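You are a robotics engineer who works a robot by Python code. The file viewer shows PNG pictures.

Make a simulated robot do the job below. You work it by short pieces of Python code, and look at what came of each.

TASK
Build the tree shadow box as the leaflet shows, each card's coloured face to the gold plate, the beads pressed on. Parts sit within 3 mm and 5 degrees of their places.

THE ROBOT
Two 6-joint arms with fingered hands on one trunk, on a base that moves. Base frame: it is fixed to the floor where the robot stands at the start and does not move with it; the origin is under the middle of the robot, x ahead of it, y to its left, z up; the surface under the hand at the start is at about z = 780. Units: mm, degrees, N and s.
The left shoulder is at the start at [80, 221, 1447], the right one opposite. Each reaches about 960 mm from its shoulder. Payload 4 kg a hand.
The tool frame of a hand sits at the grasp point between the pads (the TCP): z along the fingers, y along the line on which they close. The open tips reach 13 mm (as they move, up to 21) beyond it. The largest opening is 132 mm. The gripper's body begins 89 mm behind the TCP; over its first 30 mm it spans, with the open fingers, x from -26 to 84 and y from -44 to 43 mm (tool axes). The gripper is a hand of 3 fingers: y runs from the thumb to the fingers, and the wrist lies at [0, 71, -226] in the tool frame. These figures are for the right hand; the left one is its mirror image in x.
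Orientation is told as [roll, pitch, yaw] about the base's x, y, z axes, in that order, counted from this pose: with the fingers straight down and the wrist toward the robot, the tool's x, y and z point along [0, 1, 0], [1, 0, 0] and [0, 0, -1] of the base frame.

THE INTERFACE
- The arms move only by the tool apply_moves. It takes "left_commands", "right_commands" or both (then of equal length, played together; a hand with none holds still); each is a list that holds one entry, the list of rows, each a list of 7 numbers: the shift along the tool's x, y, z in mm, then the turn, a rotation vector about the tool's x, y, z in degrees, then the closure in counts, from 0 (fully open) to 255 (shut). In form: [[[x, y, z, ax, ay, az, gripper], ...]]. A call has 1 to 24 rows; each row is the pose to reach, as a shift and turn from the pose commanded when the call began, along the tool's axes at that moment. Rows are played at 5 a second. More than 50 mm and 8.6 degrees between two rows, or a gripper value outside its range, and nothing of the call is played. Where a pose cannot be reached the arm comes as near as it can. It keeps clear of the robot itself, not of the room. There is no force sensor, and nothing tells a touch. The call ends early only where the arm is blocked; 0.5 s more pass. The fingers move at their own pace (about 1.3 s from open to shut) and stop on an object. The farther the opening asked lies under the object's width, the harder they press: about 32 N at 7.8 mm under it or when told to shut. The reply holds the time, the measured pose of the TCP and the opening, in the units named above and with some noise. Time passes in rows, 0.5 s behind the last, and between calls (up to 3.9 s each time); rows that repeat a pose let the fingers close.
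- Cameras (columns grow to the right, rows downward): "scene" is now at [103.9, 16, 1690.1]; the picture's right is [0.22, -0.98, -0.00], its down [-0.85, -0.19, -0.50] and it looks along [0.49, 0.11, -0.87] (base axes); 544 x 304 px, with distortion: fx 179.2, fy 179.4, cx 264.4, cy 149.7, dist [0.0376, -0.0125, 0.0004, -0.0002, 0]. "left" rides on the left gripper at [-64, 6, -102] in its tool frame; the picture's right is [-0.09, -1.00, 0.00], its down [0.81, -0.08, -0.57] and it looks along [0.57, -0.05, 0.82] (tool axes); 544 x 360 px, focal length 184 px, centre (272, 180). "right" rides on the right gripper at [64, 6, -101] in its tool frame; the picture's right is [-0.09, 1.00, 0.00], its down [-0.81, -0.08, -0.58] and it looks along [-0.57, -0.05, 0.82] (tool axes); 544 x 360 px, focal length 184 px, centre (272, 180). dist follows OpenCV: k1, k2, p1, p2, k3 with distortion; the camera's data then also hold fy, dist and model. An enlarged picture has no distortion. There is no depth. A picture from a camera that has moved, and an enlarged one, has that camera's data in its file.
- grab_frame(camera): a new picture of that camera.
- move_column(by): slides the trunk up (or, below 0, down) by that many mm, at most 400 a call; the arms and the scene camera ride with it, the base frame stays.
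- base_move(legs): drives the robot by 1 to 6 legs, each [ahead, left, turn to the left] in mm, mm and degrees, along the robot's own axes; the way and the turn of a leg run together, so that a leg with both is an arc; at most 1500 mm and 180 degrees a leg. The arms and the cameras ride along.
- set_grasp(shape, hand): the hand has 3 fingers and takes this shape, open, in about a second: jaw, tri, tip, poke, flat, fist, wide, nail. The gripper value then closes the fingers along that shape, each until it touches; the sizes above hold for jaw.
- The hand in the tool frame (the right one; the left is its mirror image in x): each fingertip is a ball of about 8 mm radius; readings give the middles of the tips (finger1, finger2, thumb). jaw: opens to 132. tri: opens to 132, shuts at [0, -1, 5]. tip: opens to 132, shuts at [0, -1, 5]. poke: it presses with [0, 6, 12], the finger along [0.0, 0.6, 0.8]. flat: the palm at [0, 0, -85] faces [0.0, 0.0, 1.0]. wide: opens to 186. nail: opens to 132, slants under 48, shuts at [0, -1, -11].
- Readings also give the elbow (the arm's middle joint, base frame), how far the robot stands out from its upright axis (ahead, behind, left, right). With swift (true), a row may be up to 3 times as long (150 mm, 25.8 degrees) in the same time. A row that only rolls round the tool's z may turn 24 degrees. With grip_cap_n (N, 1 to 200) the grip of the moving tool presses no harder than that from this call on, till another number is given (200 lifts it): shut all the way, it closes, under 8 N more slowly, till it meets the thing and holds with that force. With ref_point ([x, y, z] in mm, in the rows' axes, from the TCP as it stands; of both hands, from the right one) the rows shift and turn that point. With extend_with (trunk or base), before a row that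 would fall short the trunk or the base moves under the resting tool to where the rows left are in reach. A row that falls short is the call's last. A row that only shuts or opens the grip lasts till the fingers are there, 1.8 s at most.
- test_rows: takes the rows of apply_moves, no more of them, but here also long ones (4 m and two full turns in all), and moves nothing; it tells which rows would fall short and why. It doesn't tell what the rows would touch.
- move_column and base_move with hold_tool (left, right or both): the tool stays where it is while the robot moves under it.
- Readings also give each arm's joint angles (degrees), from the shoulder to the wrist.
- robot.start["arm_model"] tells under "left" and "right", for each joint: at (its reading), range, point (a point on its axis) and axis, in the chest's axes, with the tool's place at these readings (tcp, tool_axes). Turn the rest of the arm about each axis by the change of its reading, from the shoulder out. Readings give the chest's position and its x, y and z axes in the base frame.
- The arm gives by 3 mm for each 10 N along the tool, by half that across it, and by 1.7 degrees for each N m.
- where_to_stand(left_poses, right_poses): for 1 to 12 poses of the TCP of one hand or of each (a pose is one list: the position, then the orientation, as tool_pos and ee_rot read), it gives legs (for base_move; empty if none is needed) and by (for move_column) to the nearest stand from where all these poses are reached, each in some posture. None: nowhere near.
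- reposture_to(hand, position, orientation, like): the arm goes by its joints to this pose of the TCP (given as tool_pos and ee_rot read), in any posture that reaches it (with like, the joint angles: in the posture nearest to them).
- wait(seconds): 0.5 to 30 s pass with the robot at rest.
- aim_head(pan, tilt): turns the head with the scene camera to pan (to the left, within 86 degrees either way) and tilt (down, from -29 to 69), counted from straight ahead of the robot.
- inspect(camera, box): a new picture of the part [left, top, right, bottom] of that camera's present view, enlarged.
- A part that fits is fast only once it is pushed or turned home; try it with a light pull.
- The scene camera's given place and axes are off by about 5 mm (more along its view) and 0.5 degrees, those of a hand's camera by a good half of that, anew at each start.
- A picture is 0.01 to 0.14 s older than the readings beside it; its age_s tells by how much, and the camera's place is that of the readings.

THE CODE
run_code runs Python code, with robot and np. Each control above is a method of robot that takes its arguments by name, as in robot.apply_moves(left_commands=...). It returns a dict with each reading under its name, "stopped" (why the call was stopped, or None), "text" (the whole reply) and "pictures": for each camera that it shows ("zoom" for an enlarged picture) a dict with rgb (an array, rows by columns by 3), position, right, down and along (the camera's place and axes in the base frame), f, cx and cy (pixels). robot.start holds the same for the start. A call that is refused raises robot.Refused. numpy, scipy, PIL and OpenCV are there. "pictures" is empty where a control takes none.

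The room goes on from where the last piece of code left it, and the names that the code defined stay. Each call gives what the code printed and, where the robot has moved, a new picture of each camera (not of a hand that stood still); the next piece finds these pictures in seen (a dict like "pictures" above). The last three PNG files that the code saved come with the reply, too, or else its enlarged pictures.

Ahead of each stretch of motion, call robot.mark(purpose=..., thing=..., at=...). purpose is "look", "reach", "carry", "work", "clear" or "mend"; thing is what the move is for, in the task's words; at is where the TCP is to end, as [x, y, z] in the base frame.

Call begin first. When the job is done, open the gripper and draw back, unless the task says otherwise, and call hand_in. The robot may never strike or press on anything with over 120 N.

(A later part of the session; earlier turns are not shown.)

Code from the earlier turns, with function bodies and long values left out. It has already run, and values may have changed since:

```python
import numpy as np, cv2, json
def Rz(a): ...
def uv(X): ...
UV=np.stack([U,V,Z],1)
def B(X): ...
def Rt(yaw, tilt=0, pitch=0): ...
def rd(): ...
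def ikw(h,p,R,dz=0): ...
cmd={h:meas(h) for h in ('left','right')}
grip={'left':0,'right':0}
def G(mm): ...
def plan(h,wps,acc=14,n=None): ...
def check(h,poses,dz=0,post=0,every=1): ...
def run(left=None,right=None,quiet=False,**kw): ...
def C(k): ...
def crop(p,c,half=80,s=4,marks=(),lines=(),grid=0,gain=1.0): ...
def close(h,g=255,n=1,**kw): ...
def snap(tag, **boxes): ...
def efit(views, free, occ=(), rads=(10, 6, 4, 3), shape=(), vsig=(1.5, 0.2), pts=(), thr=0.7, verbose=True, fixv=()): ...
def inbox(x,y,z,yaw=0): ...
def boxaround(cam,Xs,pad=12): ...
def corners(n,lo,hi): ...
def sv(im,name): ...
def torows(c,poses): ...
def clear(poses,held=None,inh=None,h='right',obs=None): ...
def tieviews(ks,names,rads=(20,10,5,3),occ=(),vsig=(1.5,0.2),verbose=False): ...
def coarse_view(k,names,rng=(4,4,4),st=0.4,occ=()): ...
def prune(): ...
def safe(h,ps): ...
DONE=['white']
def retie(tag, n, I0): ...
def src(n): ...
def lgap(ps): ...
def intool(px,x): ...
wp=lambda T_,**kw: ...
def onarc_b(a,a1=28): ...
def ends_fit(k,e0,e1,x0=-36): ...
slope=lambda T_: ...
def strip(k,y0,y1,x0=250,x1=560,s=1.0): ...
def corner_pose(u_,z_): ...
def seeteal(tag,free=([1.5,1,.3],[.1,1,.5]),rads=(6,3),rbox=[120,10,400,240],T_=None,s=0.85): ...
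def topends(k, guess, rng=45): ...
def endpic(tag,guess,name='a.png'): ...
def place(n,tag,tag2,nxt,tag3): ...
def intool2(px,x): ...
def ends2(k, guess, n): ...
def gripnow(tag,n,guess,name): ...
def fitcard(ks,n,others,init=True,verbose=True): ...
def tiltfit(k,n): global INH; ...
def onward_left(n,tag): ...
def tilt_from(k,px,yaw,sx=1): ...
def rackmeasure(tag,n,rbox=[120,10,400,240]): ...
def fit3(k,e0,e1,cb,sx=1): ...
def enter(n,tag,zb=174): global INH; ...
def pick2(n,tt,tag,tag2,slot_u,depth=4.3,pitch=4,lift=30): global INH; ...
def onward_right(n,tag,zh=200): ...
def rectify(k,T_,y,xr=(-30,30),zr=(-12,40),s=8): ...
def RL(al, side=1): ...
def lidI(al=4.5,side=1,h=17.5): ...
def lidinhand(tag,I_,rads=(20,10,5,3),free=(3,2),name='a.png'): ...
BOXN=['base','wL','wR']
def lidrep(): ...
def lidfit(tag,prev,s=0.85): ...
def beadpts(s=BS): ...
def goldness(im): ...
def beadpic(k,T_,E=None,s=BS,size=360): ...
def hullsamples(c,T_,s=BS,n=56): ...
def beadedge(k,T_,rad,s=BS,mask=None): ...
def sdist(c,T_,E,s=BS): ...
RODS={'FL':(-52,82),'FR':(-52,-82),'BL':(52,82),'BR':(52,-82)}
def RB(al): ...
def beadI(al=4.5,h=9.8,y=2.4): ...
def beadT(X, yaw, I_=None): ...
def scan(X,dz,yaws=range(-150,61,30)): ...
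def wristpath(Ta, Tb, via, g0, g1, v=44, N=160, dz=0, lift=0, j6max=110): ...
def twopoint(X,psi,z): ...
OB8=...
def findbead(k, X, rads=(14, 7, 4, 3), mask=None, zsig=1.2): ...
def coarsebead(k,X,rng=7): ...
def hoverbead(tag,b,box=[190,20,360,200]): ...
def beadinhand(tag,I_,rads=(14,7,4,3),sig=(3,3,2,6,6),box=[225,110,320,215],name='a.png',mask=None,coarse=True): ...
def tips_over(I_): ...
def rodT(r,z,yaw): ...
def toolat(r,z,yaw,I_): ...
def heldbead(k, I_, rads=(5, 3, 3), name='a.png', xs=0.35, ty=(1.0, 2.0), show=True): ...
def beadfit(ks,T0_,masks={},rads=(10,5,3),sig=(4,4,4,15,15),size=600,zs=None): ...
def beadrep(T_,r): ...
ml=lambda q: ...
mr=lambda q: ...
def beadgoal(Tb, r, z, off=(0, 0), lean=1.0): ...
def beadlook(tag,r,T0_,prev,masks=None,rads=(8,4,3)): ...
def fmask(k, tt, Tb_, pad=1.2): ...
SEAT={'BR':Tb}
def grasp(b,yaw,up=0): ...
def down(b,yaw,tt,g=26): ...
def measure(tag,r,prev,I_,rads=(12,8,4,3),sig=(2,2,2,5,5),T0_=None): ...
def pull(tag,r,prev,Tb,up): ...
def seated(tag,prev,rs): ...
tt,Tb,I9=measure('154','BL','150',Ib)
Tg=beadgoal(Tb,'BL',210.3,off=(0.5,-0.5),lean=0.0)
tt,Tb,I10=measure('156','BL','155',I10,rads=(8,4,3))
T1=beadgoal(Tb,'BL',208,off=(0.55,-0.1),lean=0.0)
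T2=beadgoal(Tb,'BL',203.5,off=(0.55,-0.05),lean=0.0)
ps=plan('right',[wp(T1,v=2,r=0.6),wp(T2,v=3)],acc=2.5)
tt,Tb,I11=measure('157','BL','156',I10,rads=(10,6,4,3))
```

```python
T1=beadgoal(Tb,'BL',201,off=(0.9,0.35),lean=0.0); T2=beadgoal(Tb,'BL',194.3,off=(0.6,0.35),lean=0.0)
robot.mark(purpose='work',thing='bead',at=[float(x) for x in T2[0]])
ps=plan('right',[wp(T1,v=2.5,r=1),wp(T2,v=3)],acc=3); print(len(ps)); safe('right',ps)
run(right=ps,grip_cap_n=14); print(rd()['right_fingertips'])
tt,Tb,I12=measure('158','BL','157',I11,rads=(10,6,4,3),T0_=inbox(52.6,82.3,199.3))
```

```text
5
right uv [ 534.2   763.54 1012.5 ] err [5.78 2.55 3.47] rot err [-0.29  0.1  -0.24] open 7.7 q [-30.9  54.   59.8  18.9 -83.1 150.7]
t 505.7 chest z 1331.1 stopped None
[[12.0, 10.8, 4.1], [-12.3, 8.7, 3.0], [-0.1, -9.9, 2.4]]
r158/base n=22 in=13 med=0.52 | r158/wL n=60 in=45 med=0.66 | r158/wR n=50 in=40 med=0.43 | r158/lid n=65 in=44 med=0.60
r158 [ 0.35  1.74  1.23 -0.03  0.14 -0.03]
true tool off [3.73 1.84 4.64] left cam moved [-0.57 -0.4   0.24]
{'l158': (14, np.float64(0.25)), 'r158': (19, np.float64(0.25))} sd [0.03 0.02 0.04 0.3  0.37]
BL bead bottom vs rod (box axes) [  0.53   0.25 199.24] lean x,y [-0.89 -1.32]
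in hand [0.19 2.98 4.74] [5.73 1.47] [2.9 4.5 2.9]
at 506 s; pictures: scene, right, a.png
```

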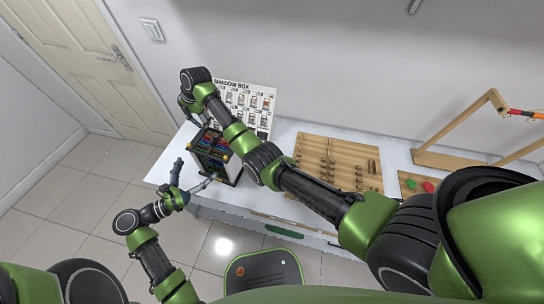

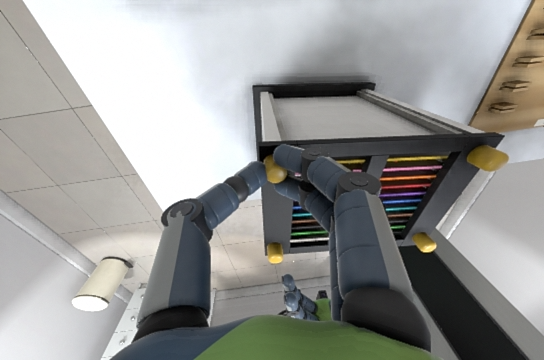

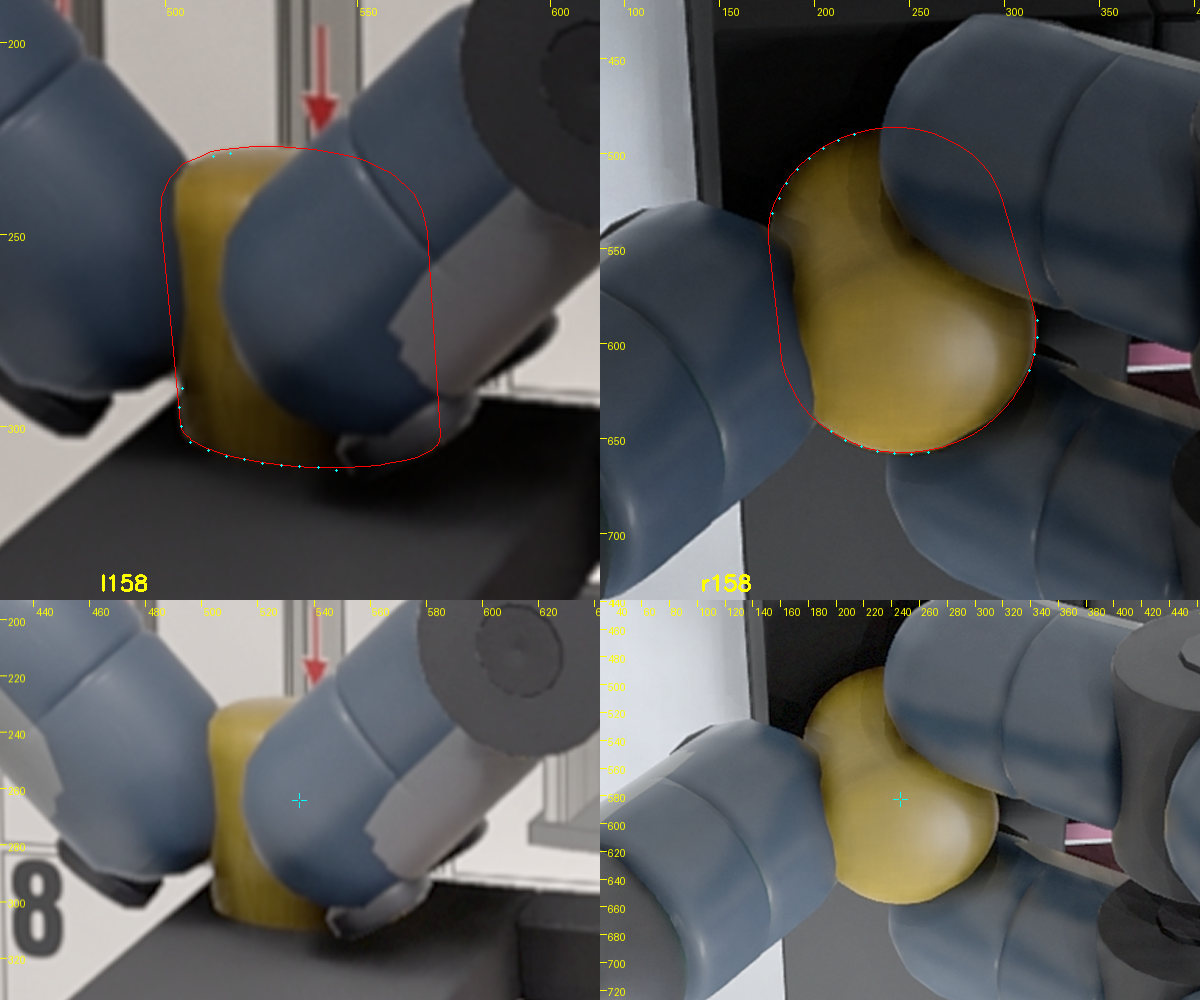

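```python
tt,Tb,I13=pull('159','BL','158',Tb,7.6)
```

```text
right uv [ 535.27  762.99 1016.1 ] err [ 6.45  2.   -0.53] rot err [-0.29  0.1  -0.24] open 6.8 q [-30.8  54.   60.5  18.9 -83.8 150.9]
t 507.3 chest z 1330.3 stopped None
[[12.0, 10.8, 4.1], [-11.7, 10.2, 5.5], [-0.9, -11.7, 4.1]]
r159/base n=23 in=16 med=0.58 | r159/wL n=60 in=43 med=0.63 | r159/wR n=50 in=34 med=0.54 | r159/lid n=64 in=46 med=0.50
r159 [ 1.06  1.34  0.35 -0.06  0.17 -0.04]
true tool off [3.79 1.42 0.13] left cam moved [ 0.59  0.44 -0.18]
{'l159': (21, np.float64(0.32)), 'r159': (17, np.float64(0.17))} sd [0.03 0.04 0.03 0.36 0.39]
BL bead bottom vs rod (box axes) [  0.46   0.21 199.26] lean x,y [-0.3  -0.59]
in hand [-0.22  2.26  7.76] [5.04 0.89] [6.  5.  4.2]
at 507 s; pictures: scene, right, a.png
```

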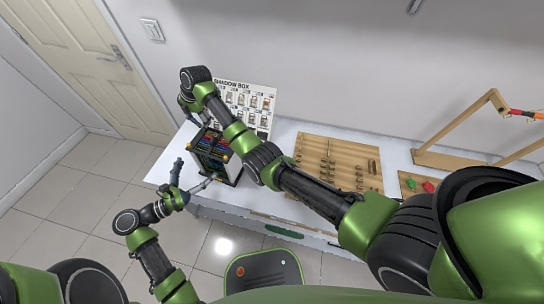

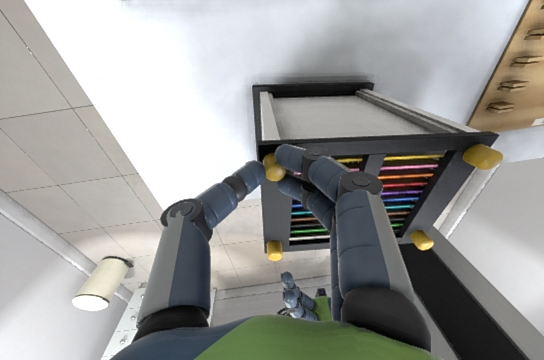

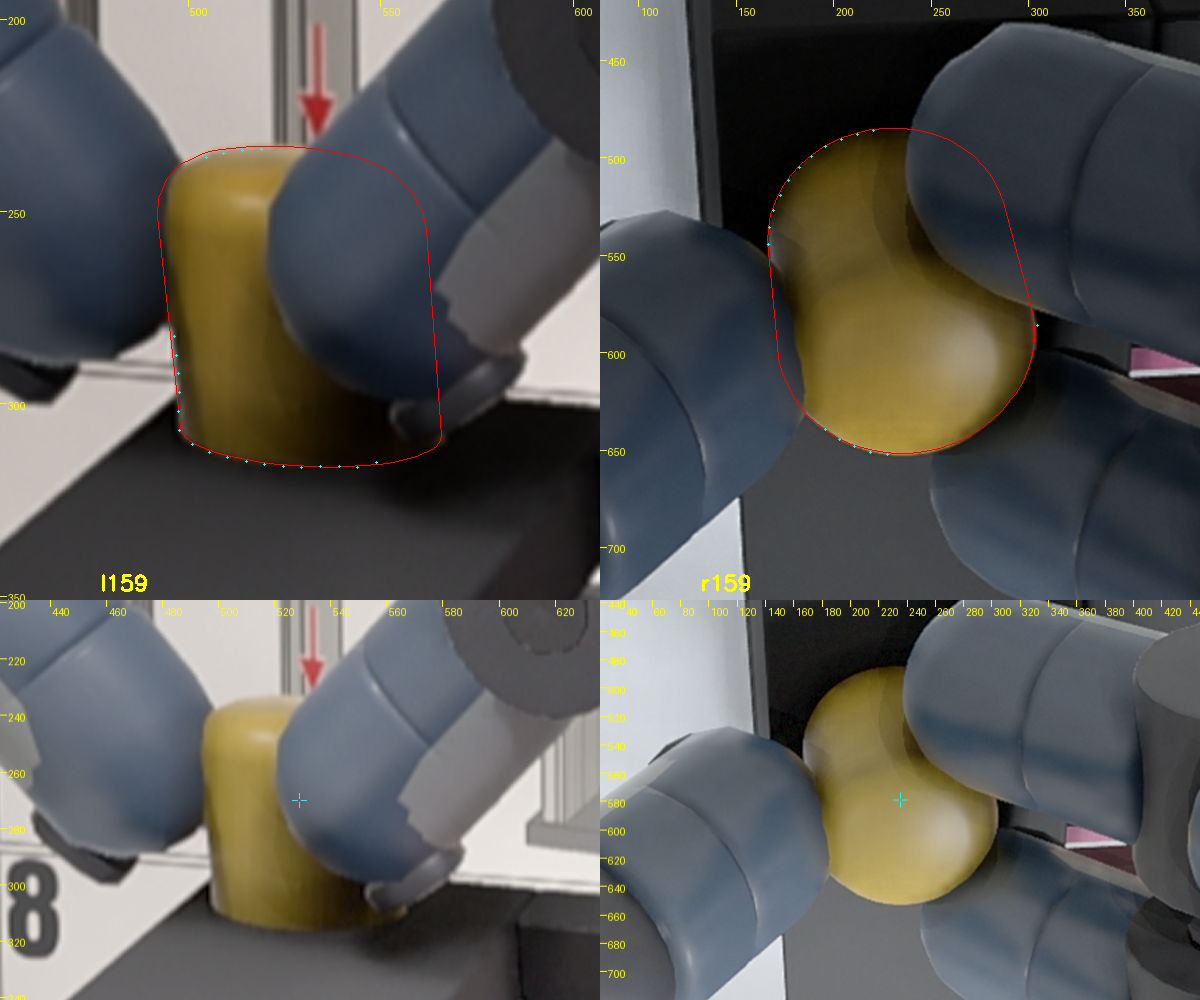

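```python
SEAT['BL']=Tb; OB8['beadBL']=([522,752,780],[541,771,1016])
p_,R_=cmd['right']; g_=grip['right']; grip['right']=G(26)
psr=plan('right',[dict(p=p_+[0,0,44],g=G(34),v=24,r=16),dict(p=B([548,670,1070]),R=Rt(-98,0,3),g=G(70),v=46,r=50),dict(p=B([540,380,1040]),R=Rt(-118,0,2),g=0,v=46)],acc=12); grip['right']=g_
print(len(psr)); check('right',psr); clear(psr[2:],obs=OB8)
pl,Rl=cmd['left']; print(uv(pl),UV.T@Rl)
for d in ([-90,0,0],[-90,40,0],[-100,60,-10],[-110,30,0]):
    s=ikw('left',pl+B(d),Rl); print(d,None if s[0] is None else np.round(s[0][0]),round(s[1]))
psl=plan('left',[dict(p=pl+B([-100,30,0]),v=14)],acc=6); print(len(psl))
n=len(psr); psl2=psl+[psl[-1]]*(n-len(psl))
print(robot.test_rows(left_commands=[torows(cmd['left'],psl2)],right_commands=[torows(cmd['right'],psr)])['text'])
```

```text
14
0 [ 529  761 1022] tilt 4 wrist [ 529  706 1253] low 1009 d 651 ([-31, 53, 63, 19, -85, 151], 20.6)
1 [ 529  761 1038] tilt 4 wrist [ 529  706 1268] low 1024 d 650 ([-31, 54, 64, 19, -87, 152], 20.0)
2 [ 530  753 1060] tilt 3 wrist [ 530  696 1290] low 1046 d 640 ([-30, 55, 67, 19, -90, 153], 18.9)
3 [ 538  719 1065] tilt 1 wrist [ 533  652 1292] low 1052 d 607 ([-28, 50, 78, 20, -93, 155], 17.5)
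4 [ 544  678 1068] tilt 2 wrist [ 534  600 1291] low 1053 d 568 ([-24, 44, 88, 22, -96, 156], 16.0)
5 [ 547  635 1066] tilt 3 wrist [ 532  554 1288] low 1051 d 533 ([-21, 40, 97, 23, -99, 158], 14.5)
6 [ 546  592 1062] tilt 3 wrist [ 527  513 1284] low 1046 d 500 ([-18, 36, 104, 23, -102, 159], 13.2)
7 [ 545  549 1058] tilt 3 wrist [ 522  472 1280] low 1042 d 470 ([-15, 32, 111, 23, -104, 160], 10.6)
8 [ 543  507 1053] tilt 2 wrist [ 517  431 1276] low 1038 d 442 ([-12, 28, 117, 24, -107, 160], 8.2)
9 [ 542  464 1049] tilt 2 wrist [ 512  390 1272] low 1033 d 416 ([-7, 25, 122, 25, -109, 160], 6.0)
10 [ 541  428 1045] tilt 2 wrist [ 508  355 1268] low 1029 d 396 ([-3, 23, 126, 26, -111, 160], 4.4)
11 [ 541  401 1042] tilt 2 wrist [ 505  331 1265] low 1027 d 383 ([0, 21, 128, 27, -112, 160], 3.3)
12 [ 540  385 1041] tilt 2 wrist [ 504  316 1264] low 1025 d 376 ([2, 20, 130, 28, -112, 160], 2.8)
13 [ 540  380 1040] tilt 2 wrist [ 503  310 1263] low 1024 d 373 ([3, 20, 130, 28, -112, 159], 2.6)
{'lidtop': (44, 0), 'handle': (33, 1), 'leaf': (73, 5), 'beadFR': (106, 3), 'beadBR': (33, 3), 'beadFL': (86, 0), 'beadBL': (29, 0)}
[ 337.88  689.2  1010.  ] [[ 0.    0.14  0.99]
 [-0.    0.99 -0.14]
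 [-1.    0.   -0.  ]]
[-90, 0, 0] [  51.  -24.  127.   98. -122.   16.] 387
[-90, 40, 0] [  53.  -18.  123.  100. -124.   18.] 411
[-100, 60, -10] [  56.  -15.  119.  101. -127.   17.] 430
[-110, 30, 0] [  57.  -20.  125.  101. -128.   18.] 402
10
left hand would fall short: row 6, 7, 8, 9, 10, 11, 12, 13, 14 (row 6: joint 5 at its end (1 is at the shoulder); short by 11.0 mm and 0.0 degrees; the last pose is in reach with the trunk moved by -200.0 mm; with extend_with the robot looks for a place from which the rows are in reach)
left fingertips at the last pose, as now bent (base frame): [[445.0, 705.0, 1023.0], [445.0, 705.0, 999.0], [387.0, 568.0, 1011.0]]
right fingertips at the last pose, as now bent (base frame): [[623.0, 219.0, 1036.0], [605.0, 236.0, 1036.0], [630.0, 244.0, 1038.0]]
at 507 s; pictures: scene
```

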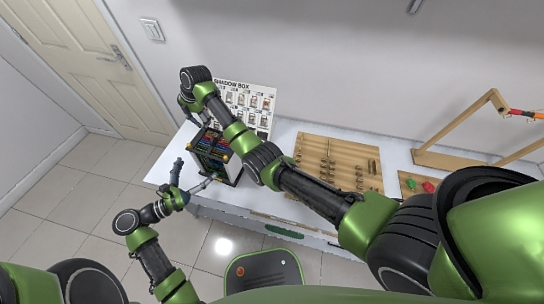

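```python
for d,a_ in (([-90,20,0],15),([-100,20,0],20),([-100,0,0],20),([-100,40,0],25)):
    s=ikw('left',pl+B(d),Rz(a_)@Rl); print(d,a_,None if s[0] is None else np.round(s[0][0]),round(s[1]),uv(pl+B(d)+Rz(a_)@Rl@np.array([0,71,-226.])))
g_=grip['right']; grip['right']=G(26)
psr=plan('right',[dict(p=p_+[0,0,44],g=G(34),v=24,r=16),dict(p=B([552,640,1068]),R=Rt(-100,0,3),g=G(70),v=46,r=50),dict(p=B([560,370,990]),R=Rt(-120,0,4),g=0,v=46)],acc=12); grip['right']=g_
print(len(psr)); check('right',psr,every=3); clear(psr[2:],obs=OB8)
psl=plan('left',[dict(p=pl+B([-100,20,0]),R=Rz(20)@Rl,v=14)],acc=6,n=len(psr)); check('left',psl,every=4)
clear(psl,h='left',obs={'box':([392,585,780],[548,785,1016]),'table':([324,-900,0],[899,1100,780])})
print(robot.test_rows(left_commands=[torows(cmd['left'],psl)],right_commands=[torows(cmd['right'],psr)])['text'])
```

```text
[-90, 20, 0] 15 [  53.  -31.  132.   94. -111.   11.] 364 [  14.92  752.13 1010.  ]
[-100, 20, 0] 20 [  56.  -35.  134.   93. -109.    9.] 354 [   2.06  731.67 1010.  ]
[-100, 0, 0] 20 [  55.  -39.  135.   92. -107.    6.] 345 [   2.06  711.67 1010.  ]
[-100, 40, 0] 25 [  57.  -36.  134.   92. -104.    8.] 353 [   1.    731.03 1010.  ]
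14
0 [ 529  761 1022] tilt 4 wrist [ 529  706 1253] low 1009 d 651 ([-31, 53, 63, 19, -85, 151], 20.6)
3 [ 538  714 1063] tilt 1 wrist [ 533  648 1291] low 1051 d 604 ([-28, 49, 78, 20, -94, 155], 17.3)
6 [ 554  584 1052] tilt 3 wrist [ 533  503 1273] low 1036 d 499 ([-17, 34, 105, 23, -100, 158], 14.0)
9 [ 557  456 1015] tilt 4 wrist [ 523  378 1236] low 998 d 425 ([-5, 21, 120, 25, -103, 157], 12.4)
12 [560 376 992] tilt 4 wrist [ 517  300 1212] low 973 d 395 ([5, 14, 126, 28, -102, 155], 12.6)
13 [560 370 990] tilt 4 wrist [ 517  295 1210] low 972 d 393 ([5, 14, 126, 28, -102, 154], 12.6)
{'lidtop': (36, 5), 'handle': (32, 1), 'leaf': (52, 6), 'beadFR': (108, 2), 'beadBR': (30, 3), 'beadFL': (88, 0), 'beadBL': (29, 0)}
0 [ 336  690 1010] tilt 90 wrist [ 122  790 1010] low 990 d 409 ([32, -18, 123, 94, -103, 15], 11.8)
4 [ 306  696 1010] tilt 90 wrist [  82  773 1010] low 990 d 387 ([38, -24, 127, 93, -103, 14], 11.7)
8 [ 270  703 1010] tilt 90 wrist [  38  751 1010] low 990 d 367 ([46, -31, 131, 93, -105, 11], 10.0)
12 [ 240  709 1010] tilt 90 wrist [   4  733 1010] low 990 d 354 ([56, -35, 133, 93, -108, 9], 6.6)
13 [ 238  709 1010] tilt 90 wrist [   2  732 1010] low 990 d 354 ([56, -35, 134, 93, -109, 9], 6.3)
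{'box': (30, 0)}
left hand would fall short: row 6, 7, 8, 9, 10, 11, 12, 13, 14 (row 6: the arm would meet the robot's body; short by 8.0 mm and 2.0 degrees; the last pose is in reach with the trunk moved by 250.0 mm; with extend_with the robot looks for a place from which the rows are in reach)
left fingertips at the last pose, as now bent (base frame): [[418.0, 703.0, 1023.0], [418.0, 703.0, 999.0], [410.0, 554.0, 1011.0]]
right fingertips at the last pose, as now bent (base frame): [[639.0, 204.0, 986.0], [622.0, 221.0, 986.0], [647.0, 229.0, 988.0]]
at 507 s; pictures: scene
```

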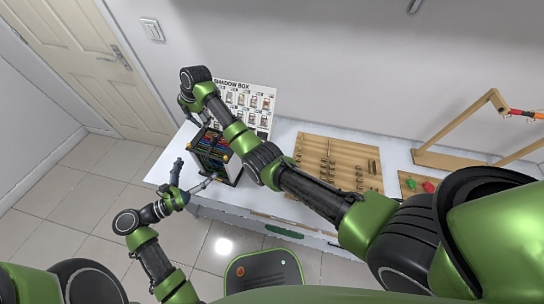

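```python
for d,a_ in (([-80,100,0],20),([-90,130,0],25),([-100,150,0],30),([-80,140,0],18),([-110,170,0],32)):
    psl=plan('left',[dict(p=pl+B(d),R=Rz(a_)@Rl,v=20)],acc=6,n=len(psr))
    s=ikw('left',*psl[-1][:2]); print(d,a_,None if s[0] is None else np.round(s[0][0]),round(s[1]))
    clear(psl,h='left',obs={'box':([392,585,780],[548,785,1016])}); clear(psl[-1:],h='left',obs={'box':([392,585,780],[548,785,1016])})
    print(robot.test_rows(left_commands=[torows(cmd['left'],psl)])['text'][:200])
```

```text
[-80, 100, 0] 20 [  55.  -21.  125.   94. -107.   15.] 397
{'box': (30, 0)}
{'box': (104, 0)}
every row is in reach
left fingertips at the last pose, as now bent (base frame): [[457.0, 775.0, 1023.0], [457.0, 775.0, 999.0], [450.0, 626.0, 1011.0]]
[-90, 130, 0] 25 [  58.  -20.  125.   94. -105.   15.] 402
{'box': (30, 0)}
{'box': (108, 0)}
every row is in reach
left fingertips at the last pose, as now bent (base frame): [[448.0, 807.0, 1024.0], [449.0, 807.0, 1000.0], [454.0, 658.0, 1011.0]]
[-100, 150, 0] 30 [  60.  -20.  125.   93. -102.   15.] 401
{'box': (30, 0)}
{'box': (112, 0)}
every row is in reach
left fingertips at the last pose, as now bent (base frame): [[437.0, 829.0, 1024.0], [437.0, 829.0, 1000.0], [456.0, 681.0, 1011.0]]
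[-80, 140, 0] 18 [  56.  -14.  119.   96. -110.   17.] 428
{'box': (30, 0)}
{'box': (107, 0)}
every row is in reach
left fingertips at the last pose, as now bent (base frame): [[470.0, 813.0, 1024.0], [470.0, 813.0, 1000.0], [457.0, 665.0, 1011.0]]
[-110, 170, 0] 32 [  62.  -19.  123.   93. -102.   15.] 408
{'box': (31, 0)}
{'box': (120, 0)}
every row is in reach
left fingertips at the last pose, as now bent (base frame): [[430.0, 850.0, 1024.0], [430.0, 850.0, 1000.0], [454.0, 703.0, 1011.0]]
at 507 s; pictures: scene
```

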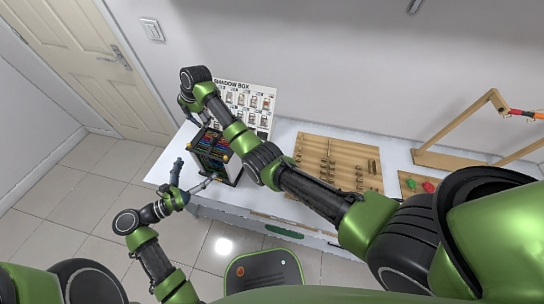

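```python
psl=plan('left',[dict(p=pl+B([-90,110,0]),R=Rz(22)@Rl,v=20)],acc=6,n=len(psr)); safe('left',psl)
robot.mark(purpose='clear',thing='tree shadow box',at=[float(x) for x in psr[-1][0]])
close('right',G(26),grip_cap_n=200,quiet=True); print(rd()['right_opening'])
assert rd()['right_opening']>20
run(left=psl,right=psr)
prune(); Xs=corners('base',(-75,-100,-20),(75,100,235))
snap('160',left=boxaround('left',Xs),right=boxaround('right',Xs),scene=boxaround('scene',Xs+[B([700,495,790]),B([760,930,1090]),B([760,495,1090])]))
for k in ('l160','s160'):
    print(coarse_view(k,BOXN+['lid'],rng=(6,6,5),st=0.75)); tieviews([k],BOXN+['lid'],occ=DONE,rads=(8,5,3),vsig=(3,0.3),verbose=True)
sv(crop(C('l160'),np.array(C('l160')['rgb'].shape[1::-1])//2,np.array(C('l160')['rgb'].shape[1::-1])//2,1.2,gain=1.3),'a.png'); sv(cv2.resize(C('s160')['rgb'],None,fx=1.6,fy=1.6,interpolation=cv2.INTER_CUBIC),'b.png')
```

```text
24.9
left uv [ 250.65  800.28 1011.1 ] err [2.77 1.07 1.1 ] rot err [-0.1  -0.02 -0.3 ] open 131.9 q [  57.7  -20.5  124.4   94.7 -107.9   14.6]
right uv [563.27 372.07 990.9 ] err [3.27 2.07 0.9 ] rot err [-0.17  0.1  -0.1 ] open 132.0 q [   4.9   14.2  125.4   27.2 -102.   154.6]
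t 512.5 chest z 1331.3 stopped None
(array([-2.25,  0.75,  1.  ]), 0.78, 0.38)
l160/base n=20 in=19 med=0.40 | l160/wL n=50 in=46 med=0.39 | l160/wR n=14 in=10 med=0.38 | l160/lid n=117 in=82 med=0.54
l160 [-1.37  0.83 -1.88  0.08  0.   -0.03]
(array([-1.5 , -2.25,  2.5 ]), 0.74, 0.53)
s160/base n=26 in=14 med=0.70 | s160/wL n=56 in=50 med=0.08 | s160/wR n=76 in=71 med=0.29 | s160/lid n=126 in=105 med=0.17
s160 [ 1.07  0.44 -0.05  0.02 -0.04  0.02]
at 512 s; pictures: scene, right, left, a.png, b.png
```

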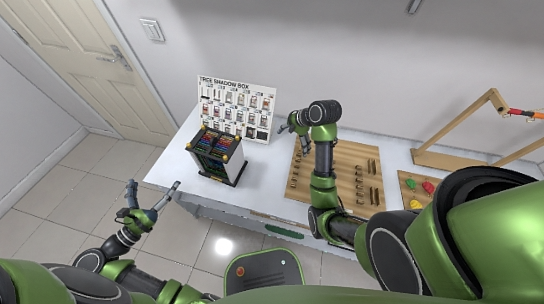

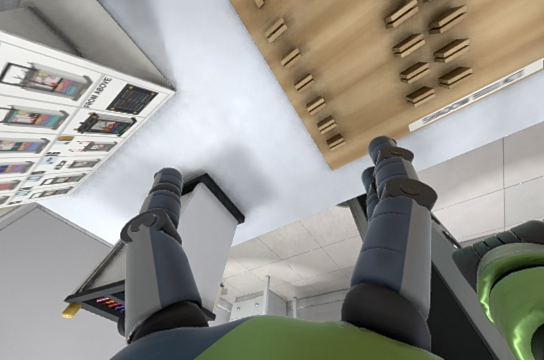

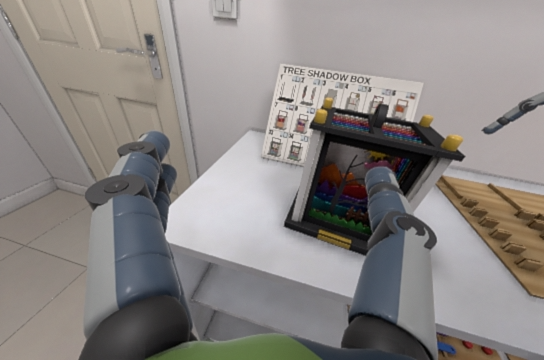

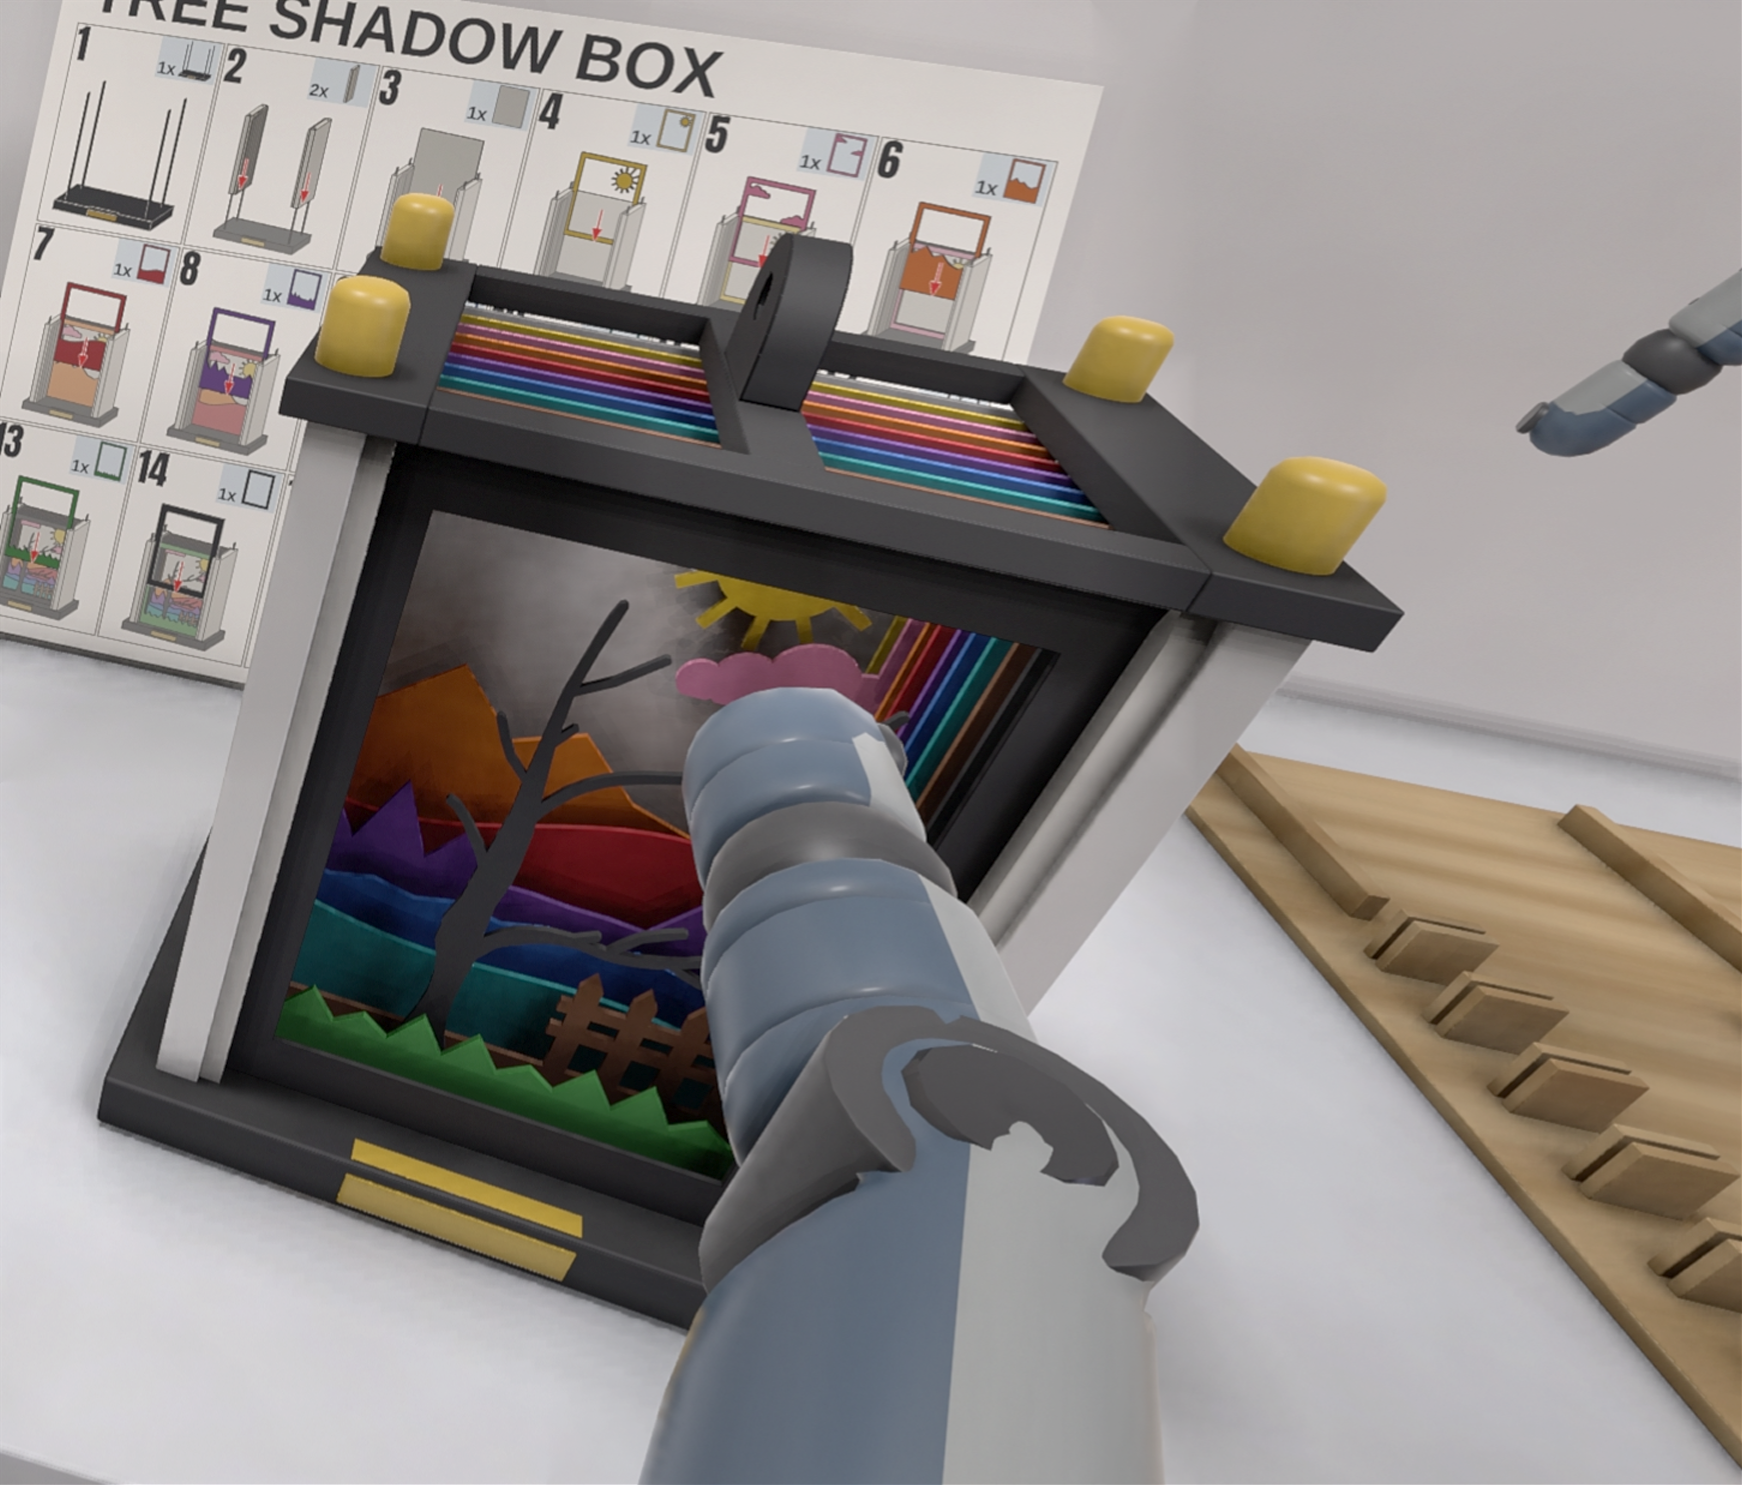

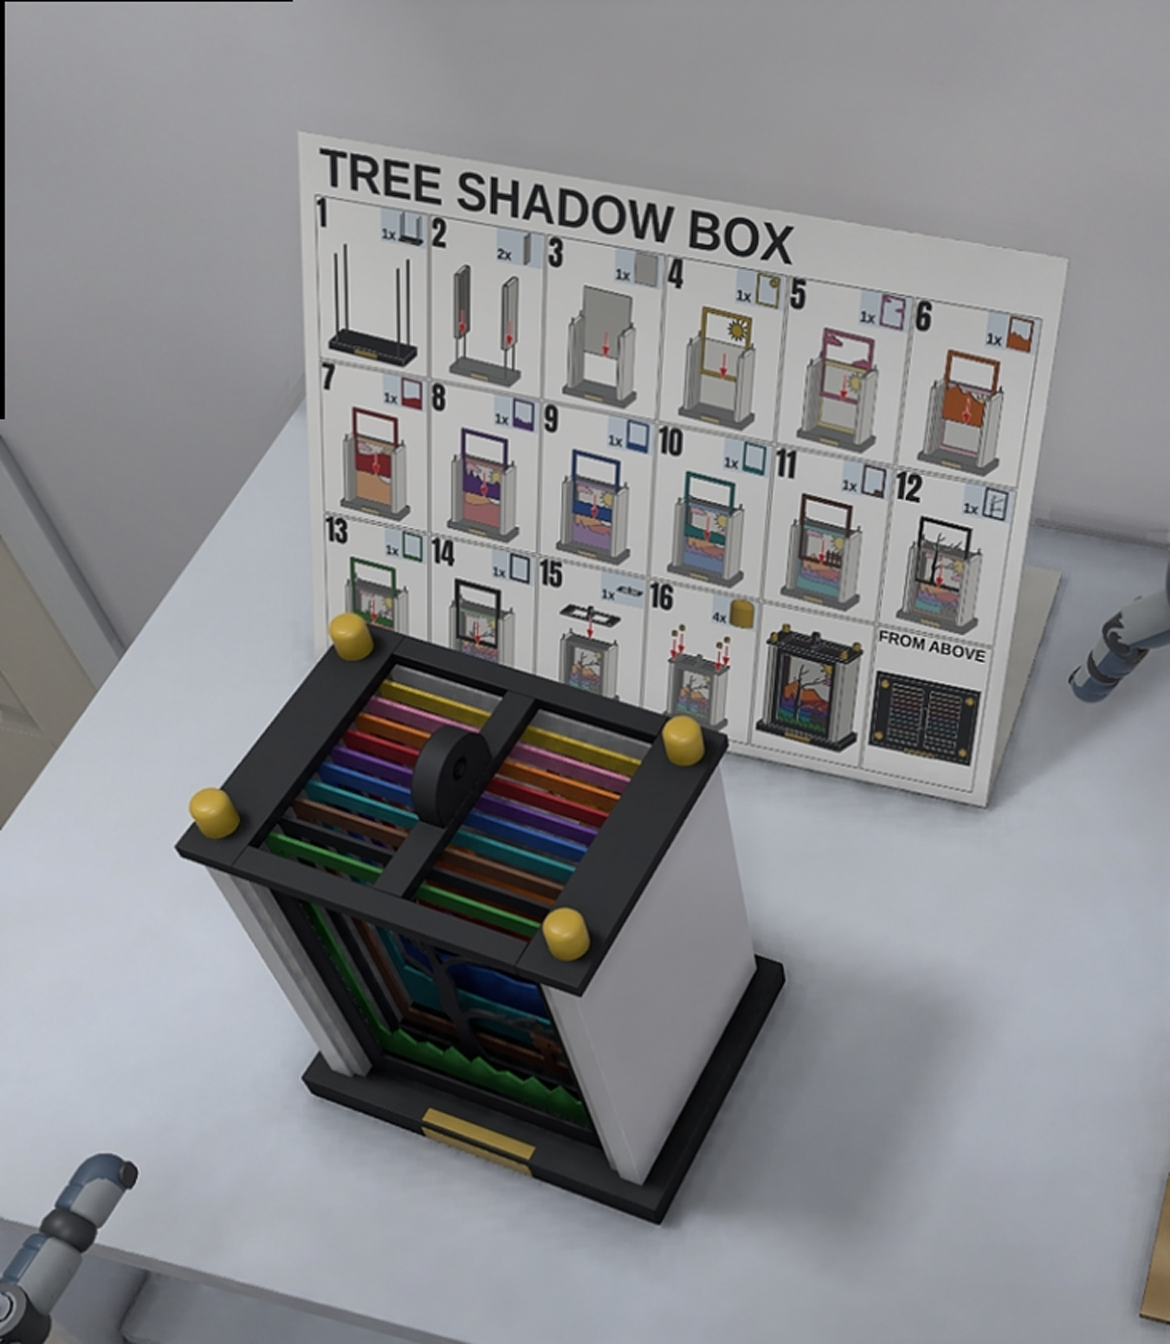

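```python
pp=[]
for r in RODS:
    Tz,pics=beadfit(['l160','s160'],SEAT[r],rads=(5,3),sig=(1.5,1.5,3,5,5),size=350); beadrep(Tz,r); pp.append(np.vstack(pics))
sv(np.hstack(pp),'a.png')
efit({'l160':BOXN+['lid'],'s160':BOXN+['lid']},{'lid':(3,1)},occ=DONE,rads=(4,3),vsig=(2.5,.2),verbose=False); lidrep()
```

```text
{'l160': (56, np.float64(0.23)), 's160': (56, np.float64(0.12))} sd [0.06 0.02 0.03 0.29 0.32]
FL bead bottom vs rod (box axes) [  0.32   0.06 199.4 ] lean x,y [-1.37 -0.98]
{'l160': (56, np.float64(0.29)), 's160': (56, np.float64(0.16))} sd [0.04 0.03 0.02 0.23 0.25]
FR bead bottom vs rod (box axes) [  0.48   0.19 199.42] lean x,y [-0.72  0.29]
{'l160': (56, np.float64(0.17)), 's160': (56, np.float64(0.14))} sd [0.07 0.03 0.03 0.33 0.35]
BL bead bottom vs rod (box axes) [  0.54   0.13 199.24] lean x,y [-0.77 -0.09]
{'l160': (56, np.float64(0.34)), 's160': (56, np.float64(0.31))} sd [0.06 0.03 0.03 0.3  0.31]
BR bead bottom vs rod (box axes) [  0.4    0.07 199.36] lean x,y [-0.41  0.42]
(-1, 1) [ -0.56  -0.87 191.1 ]  (-1, -1) [ -0.76  -0.87 191.29]  (1, 1) [ -0.56  -0.99 190.99]  (1, -1) [ -0.76  -0.99 191.18]  (array([ -0.65,  -0.92, 198.42]), array([-0.06,  0.06, -0.07]))
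at 512 s; pictures: a.png
```

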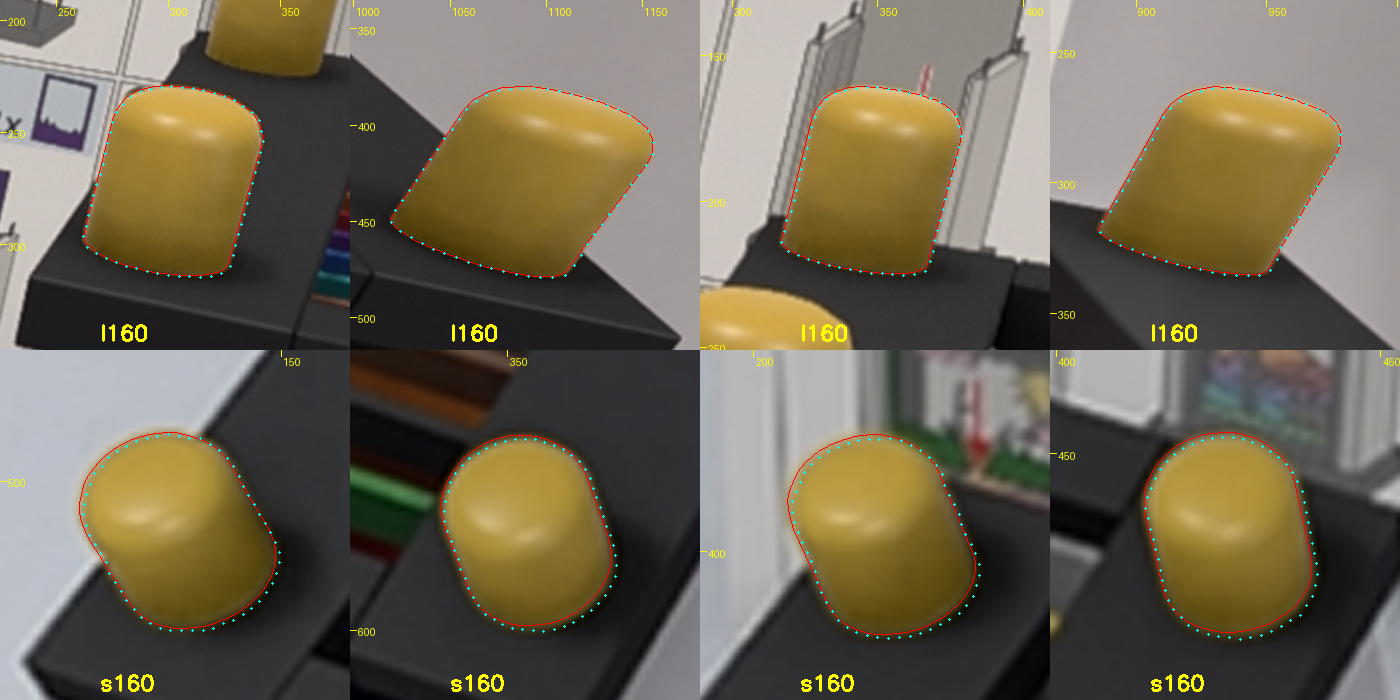

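Request:
hand_in()

```text
Handed in.
```

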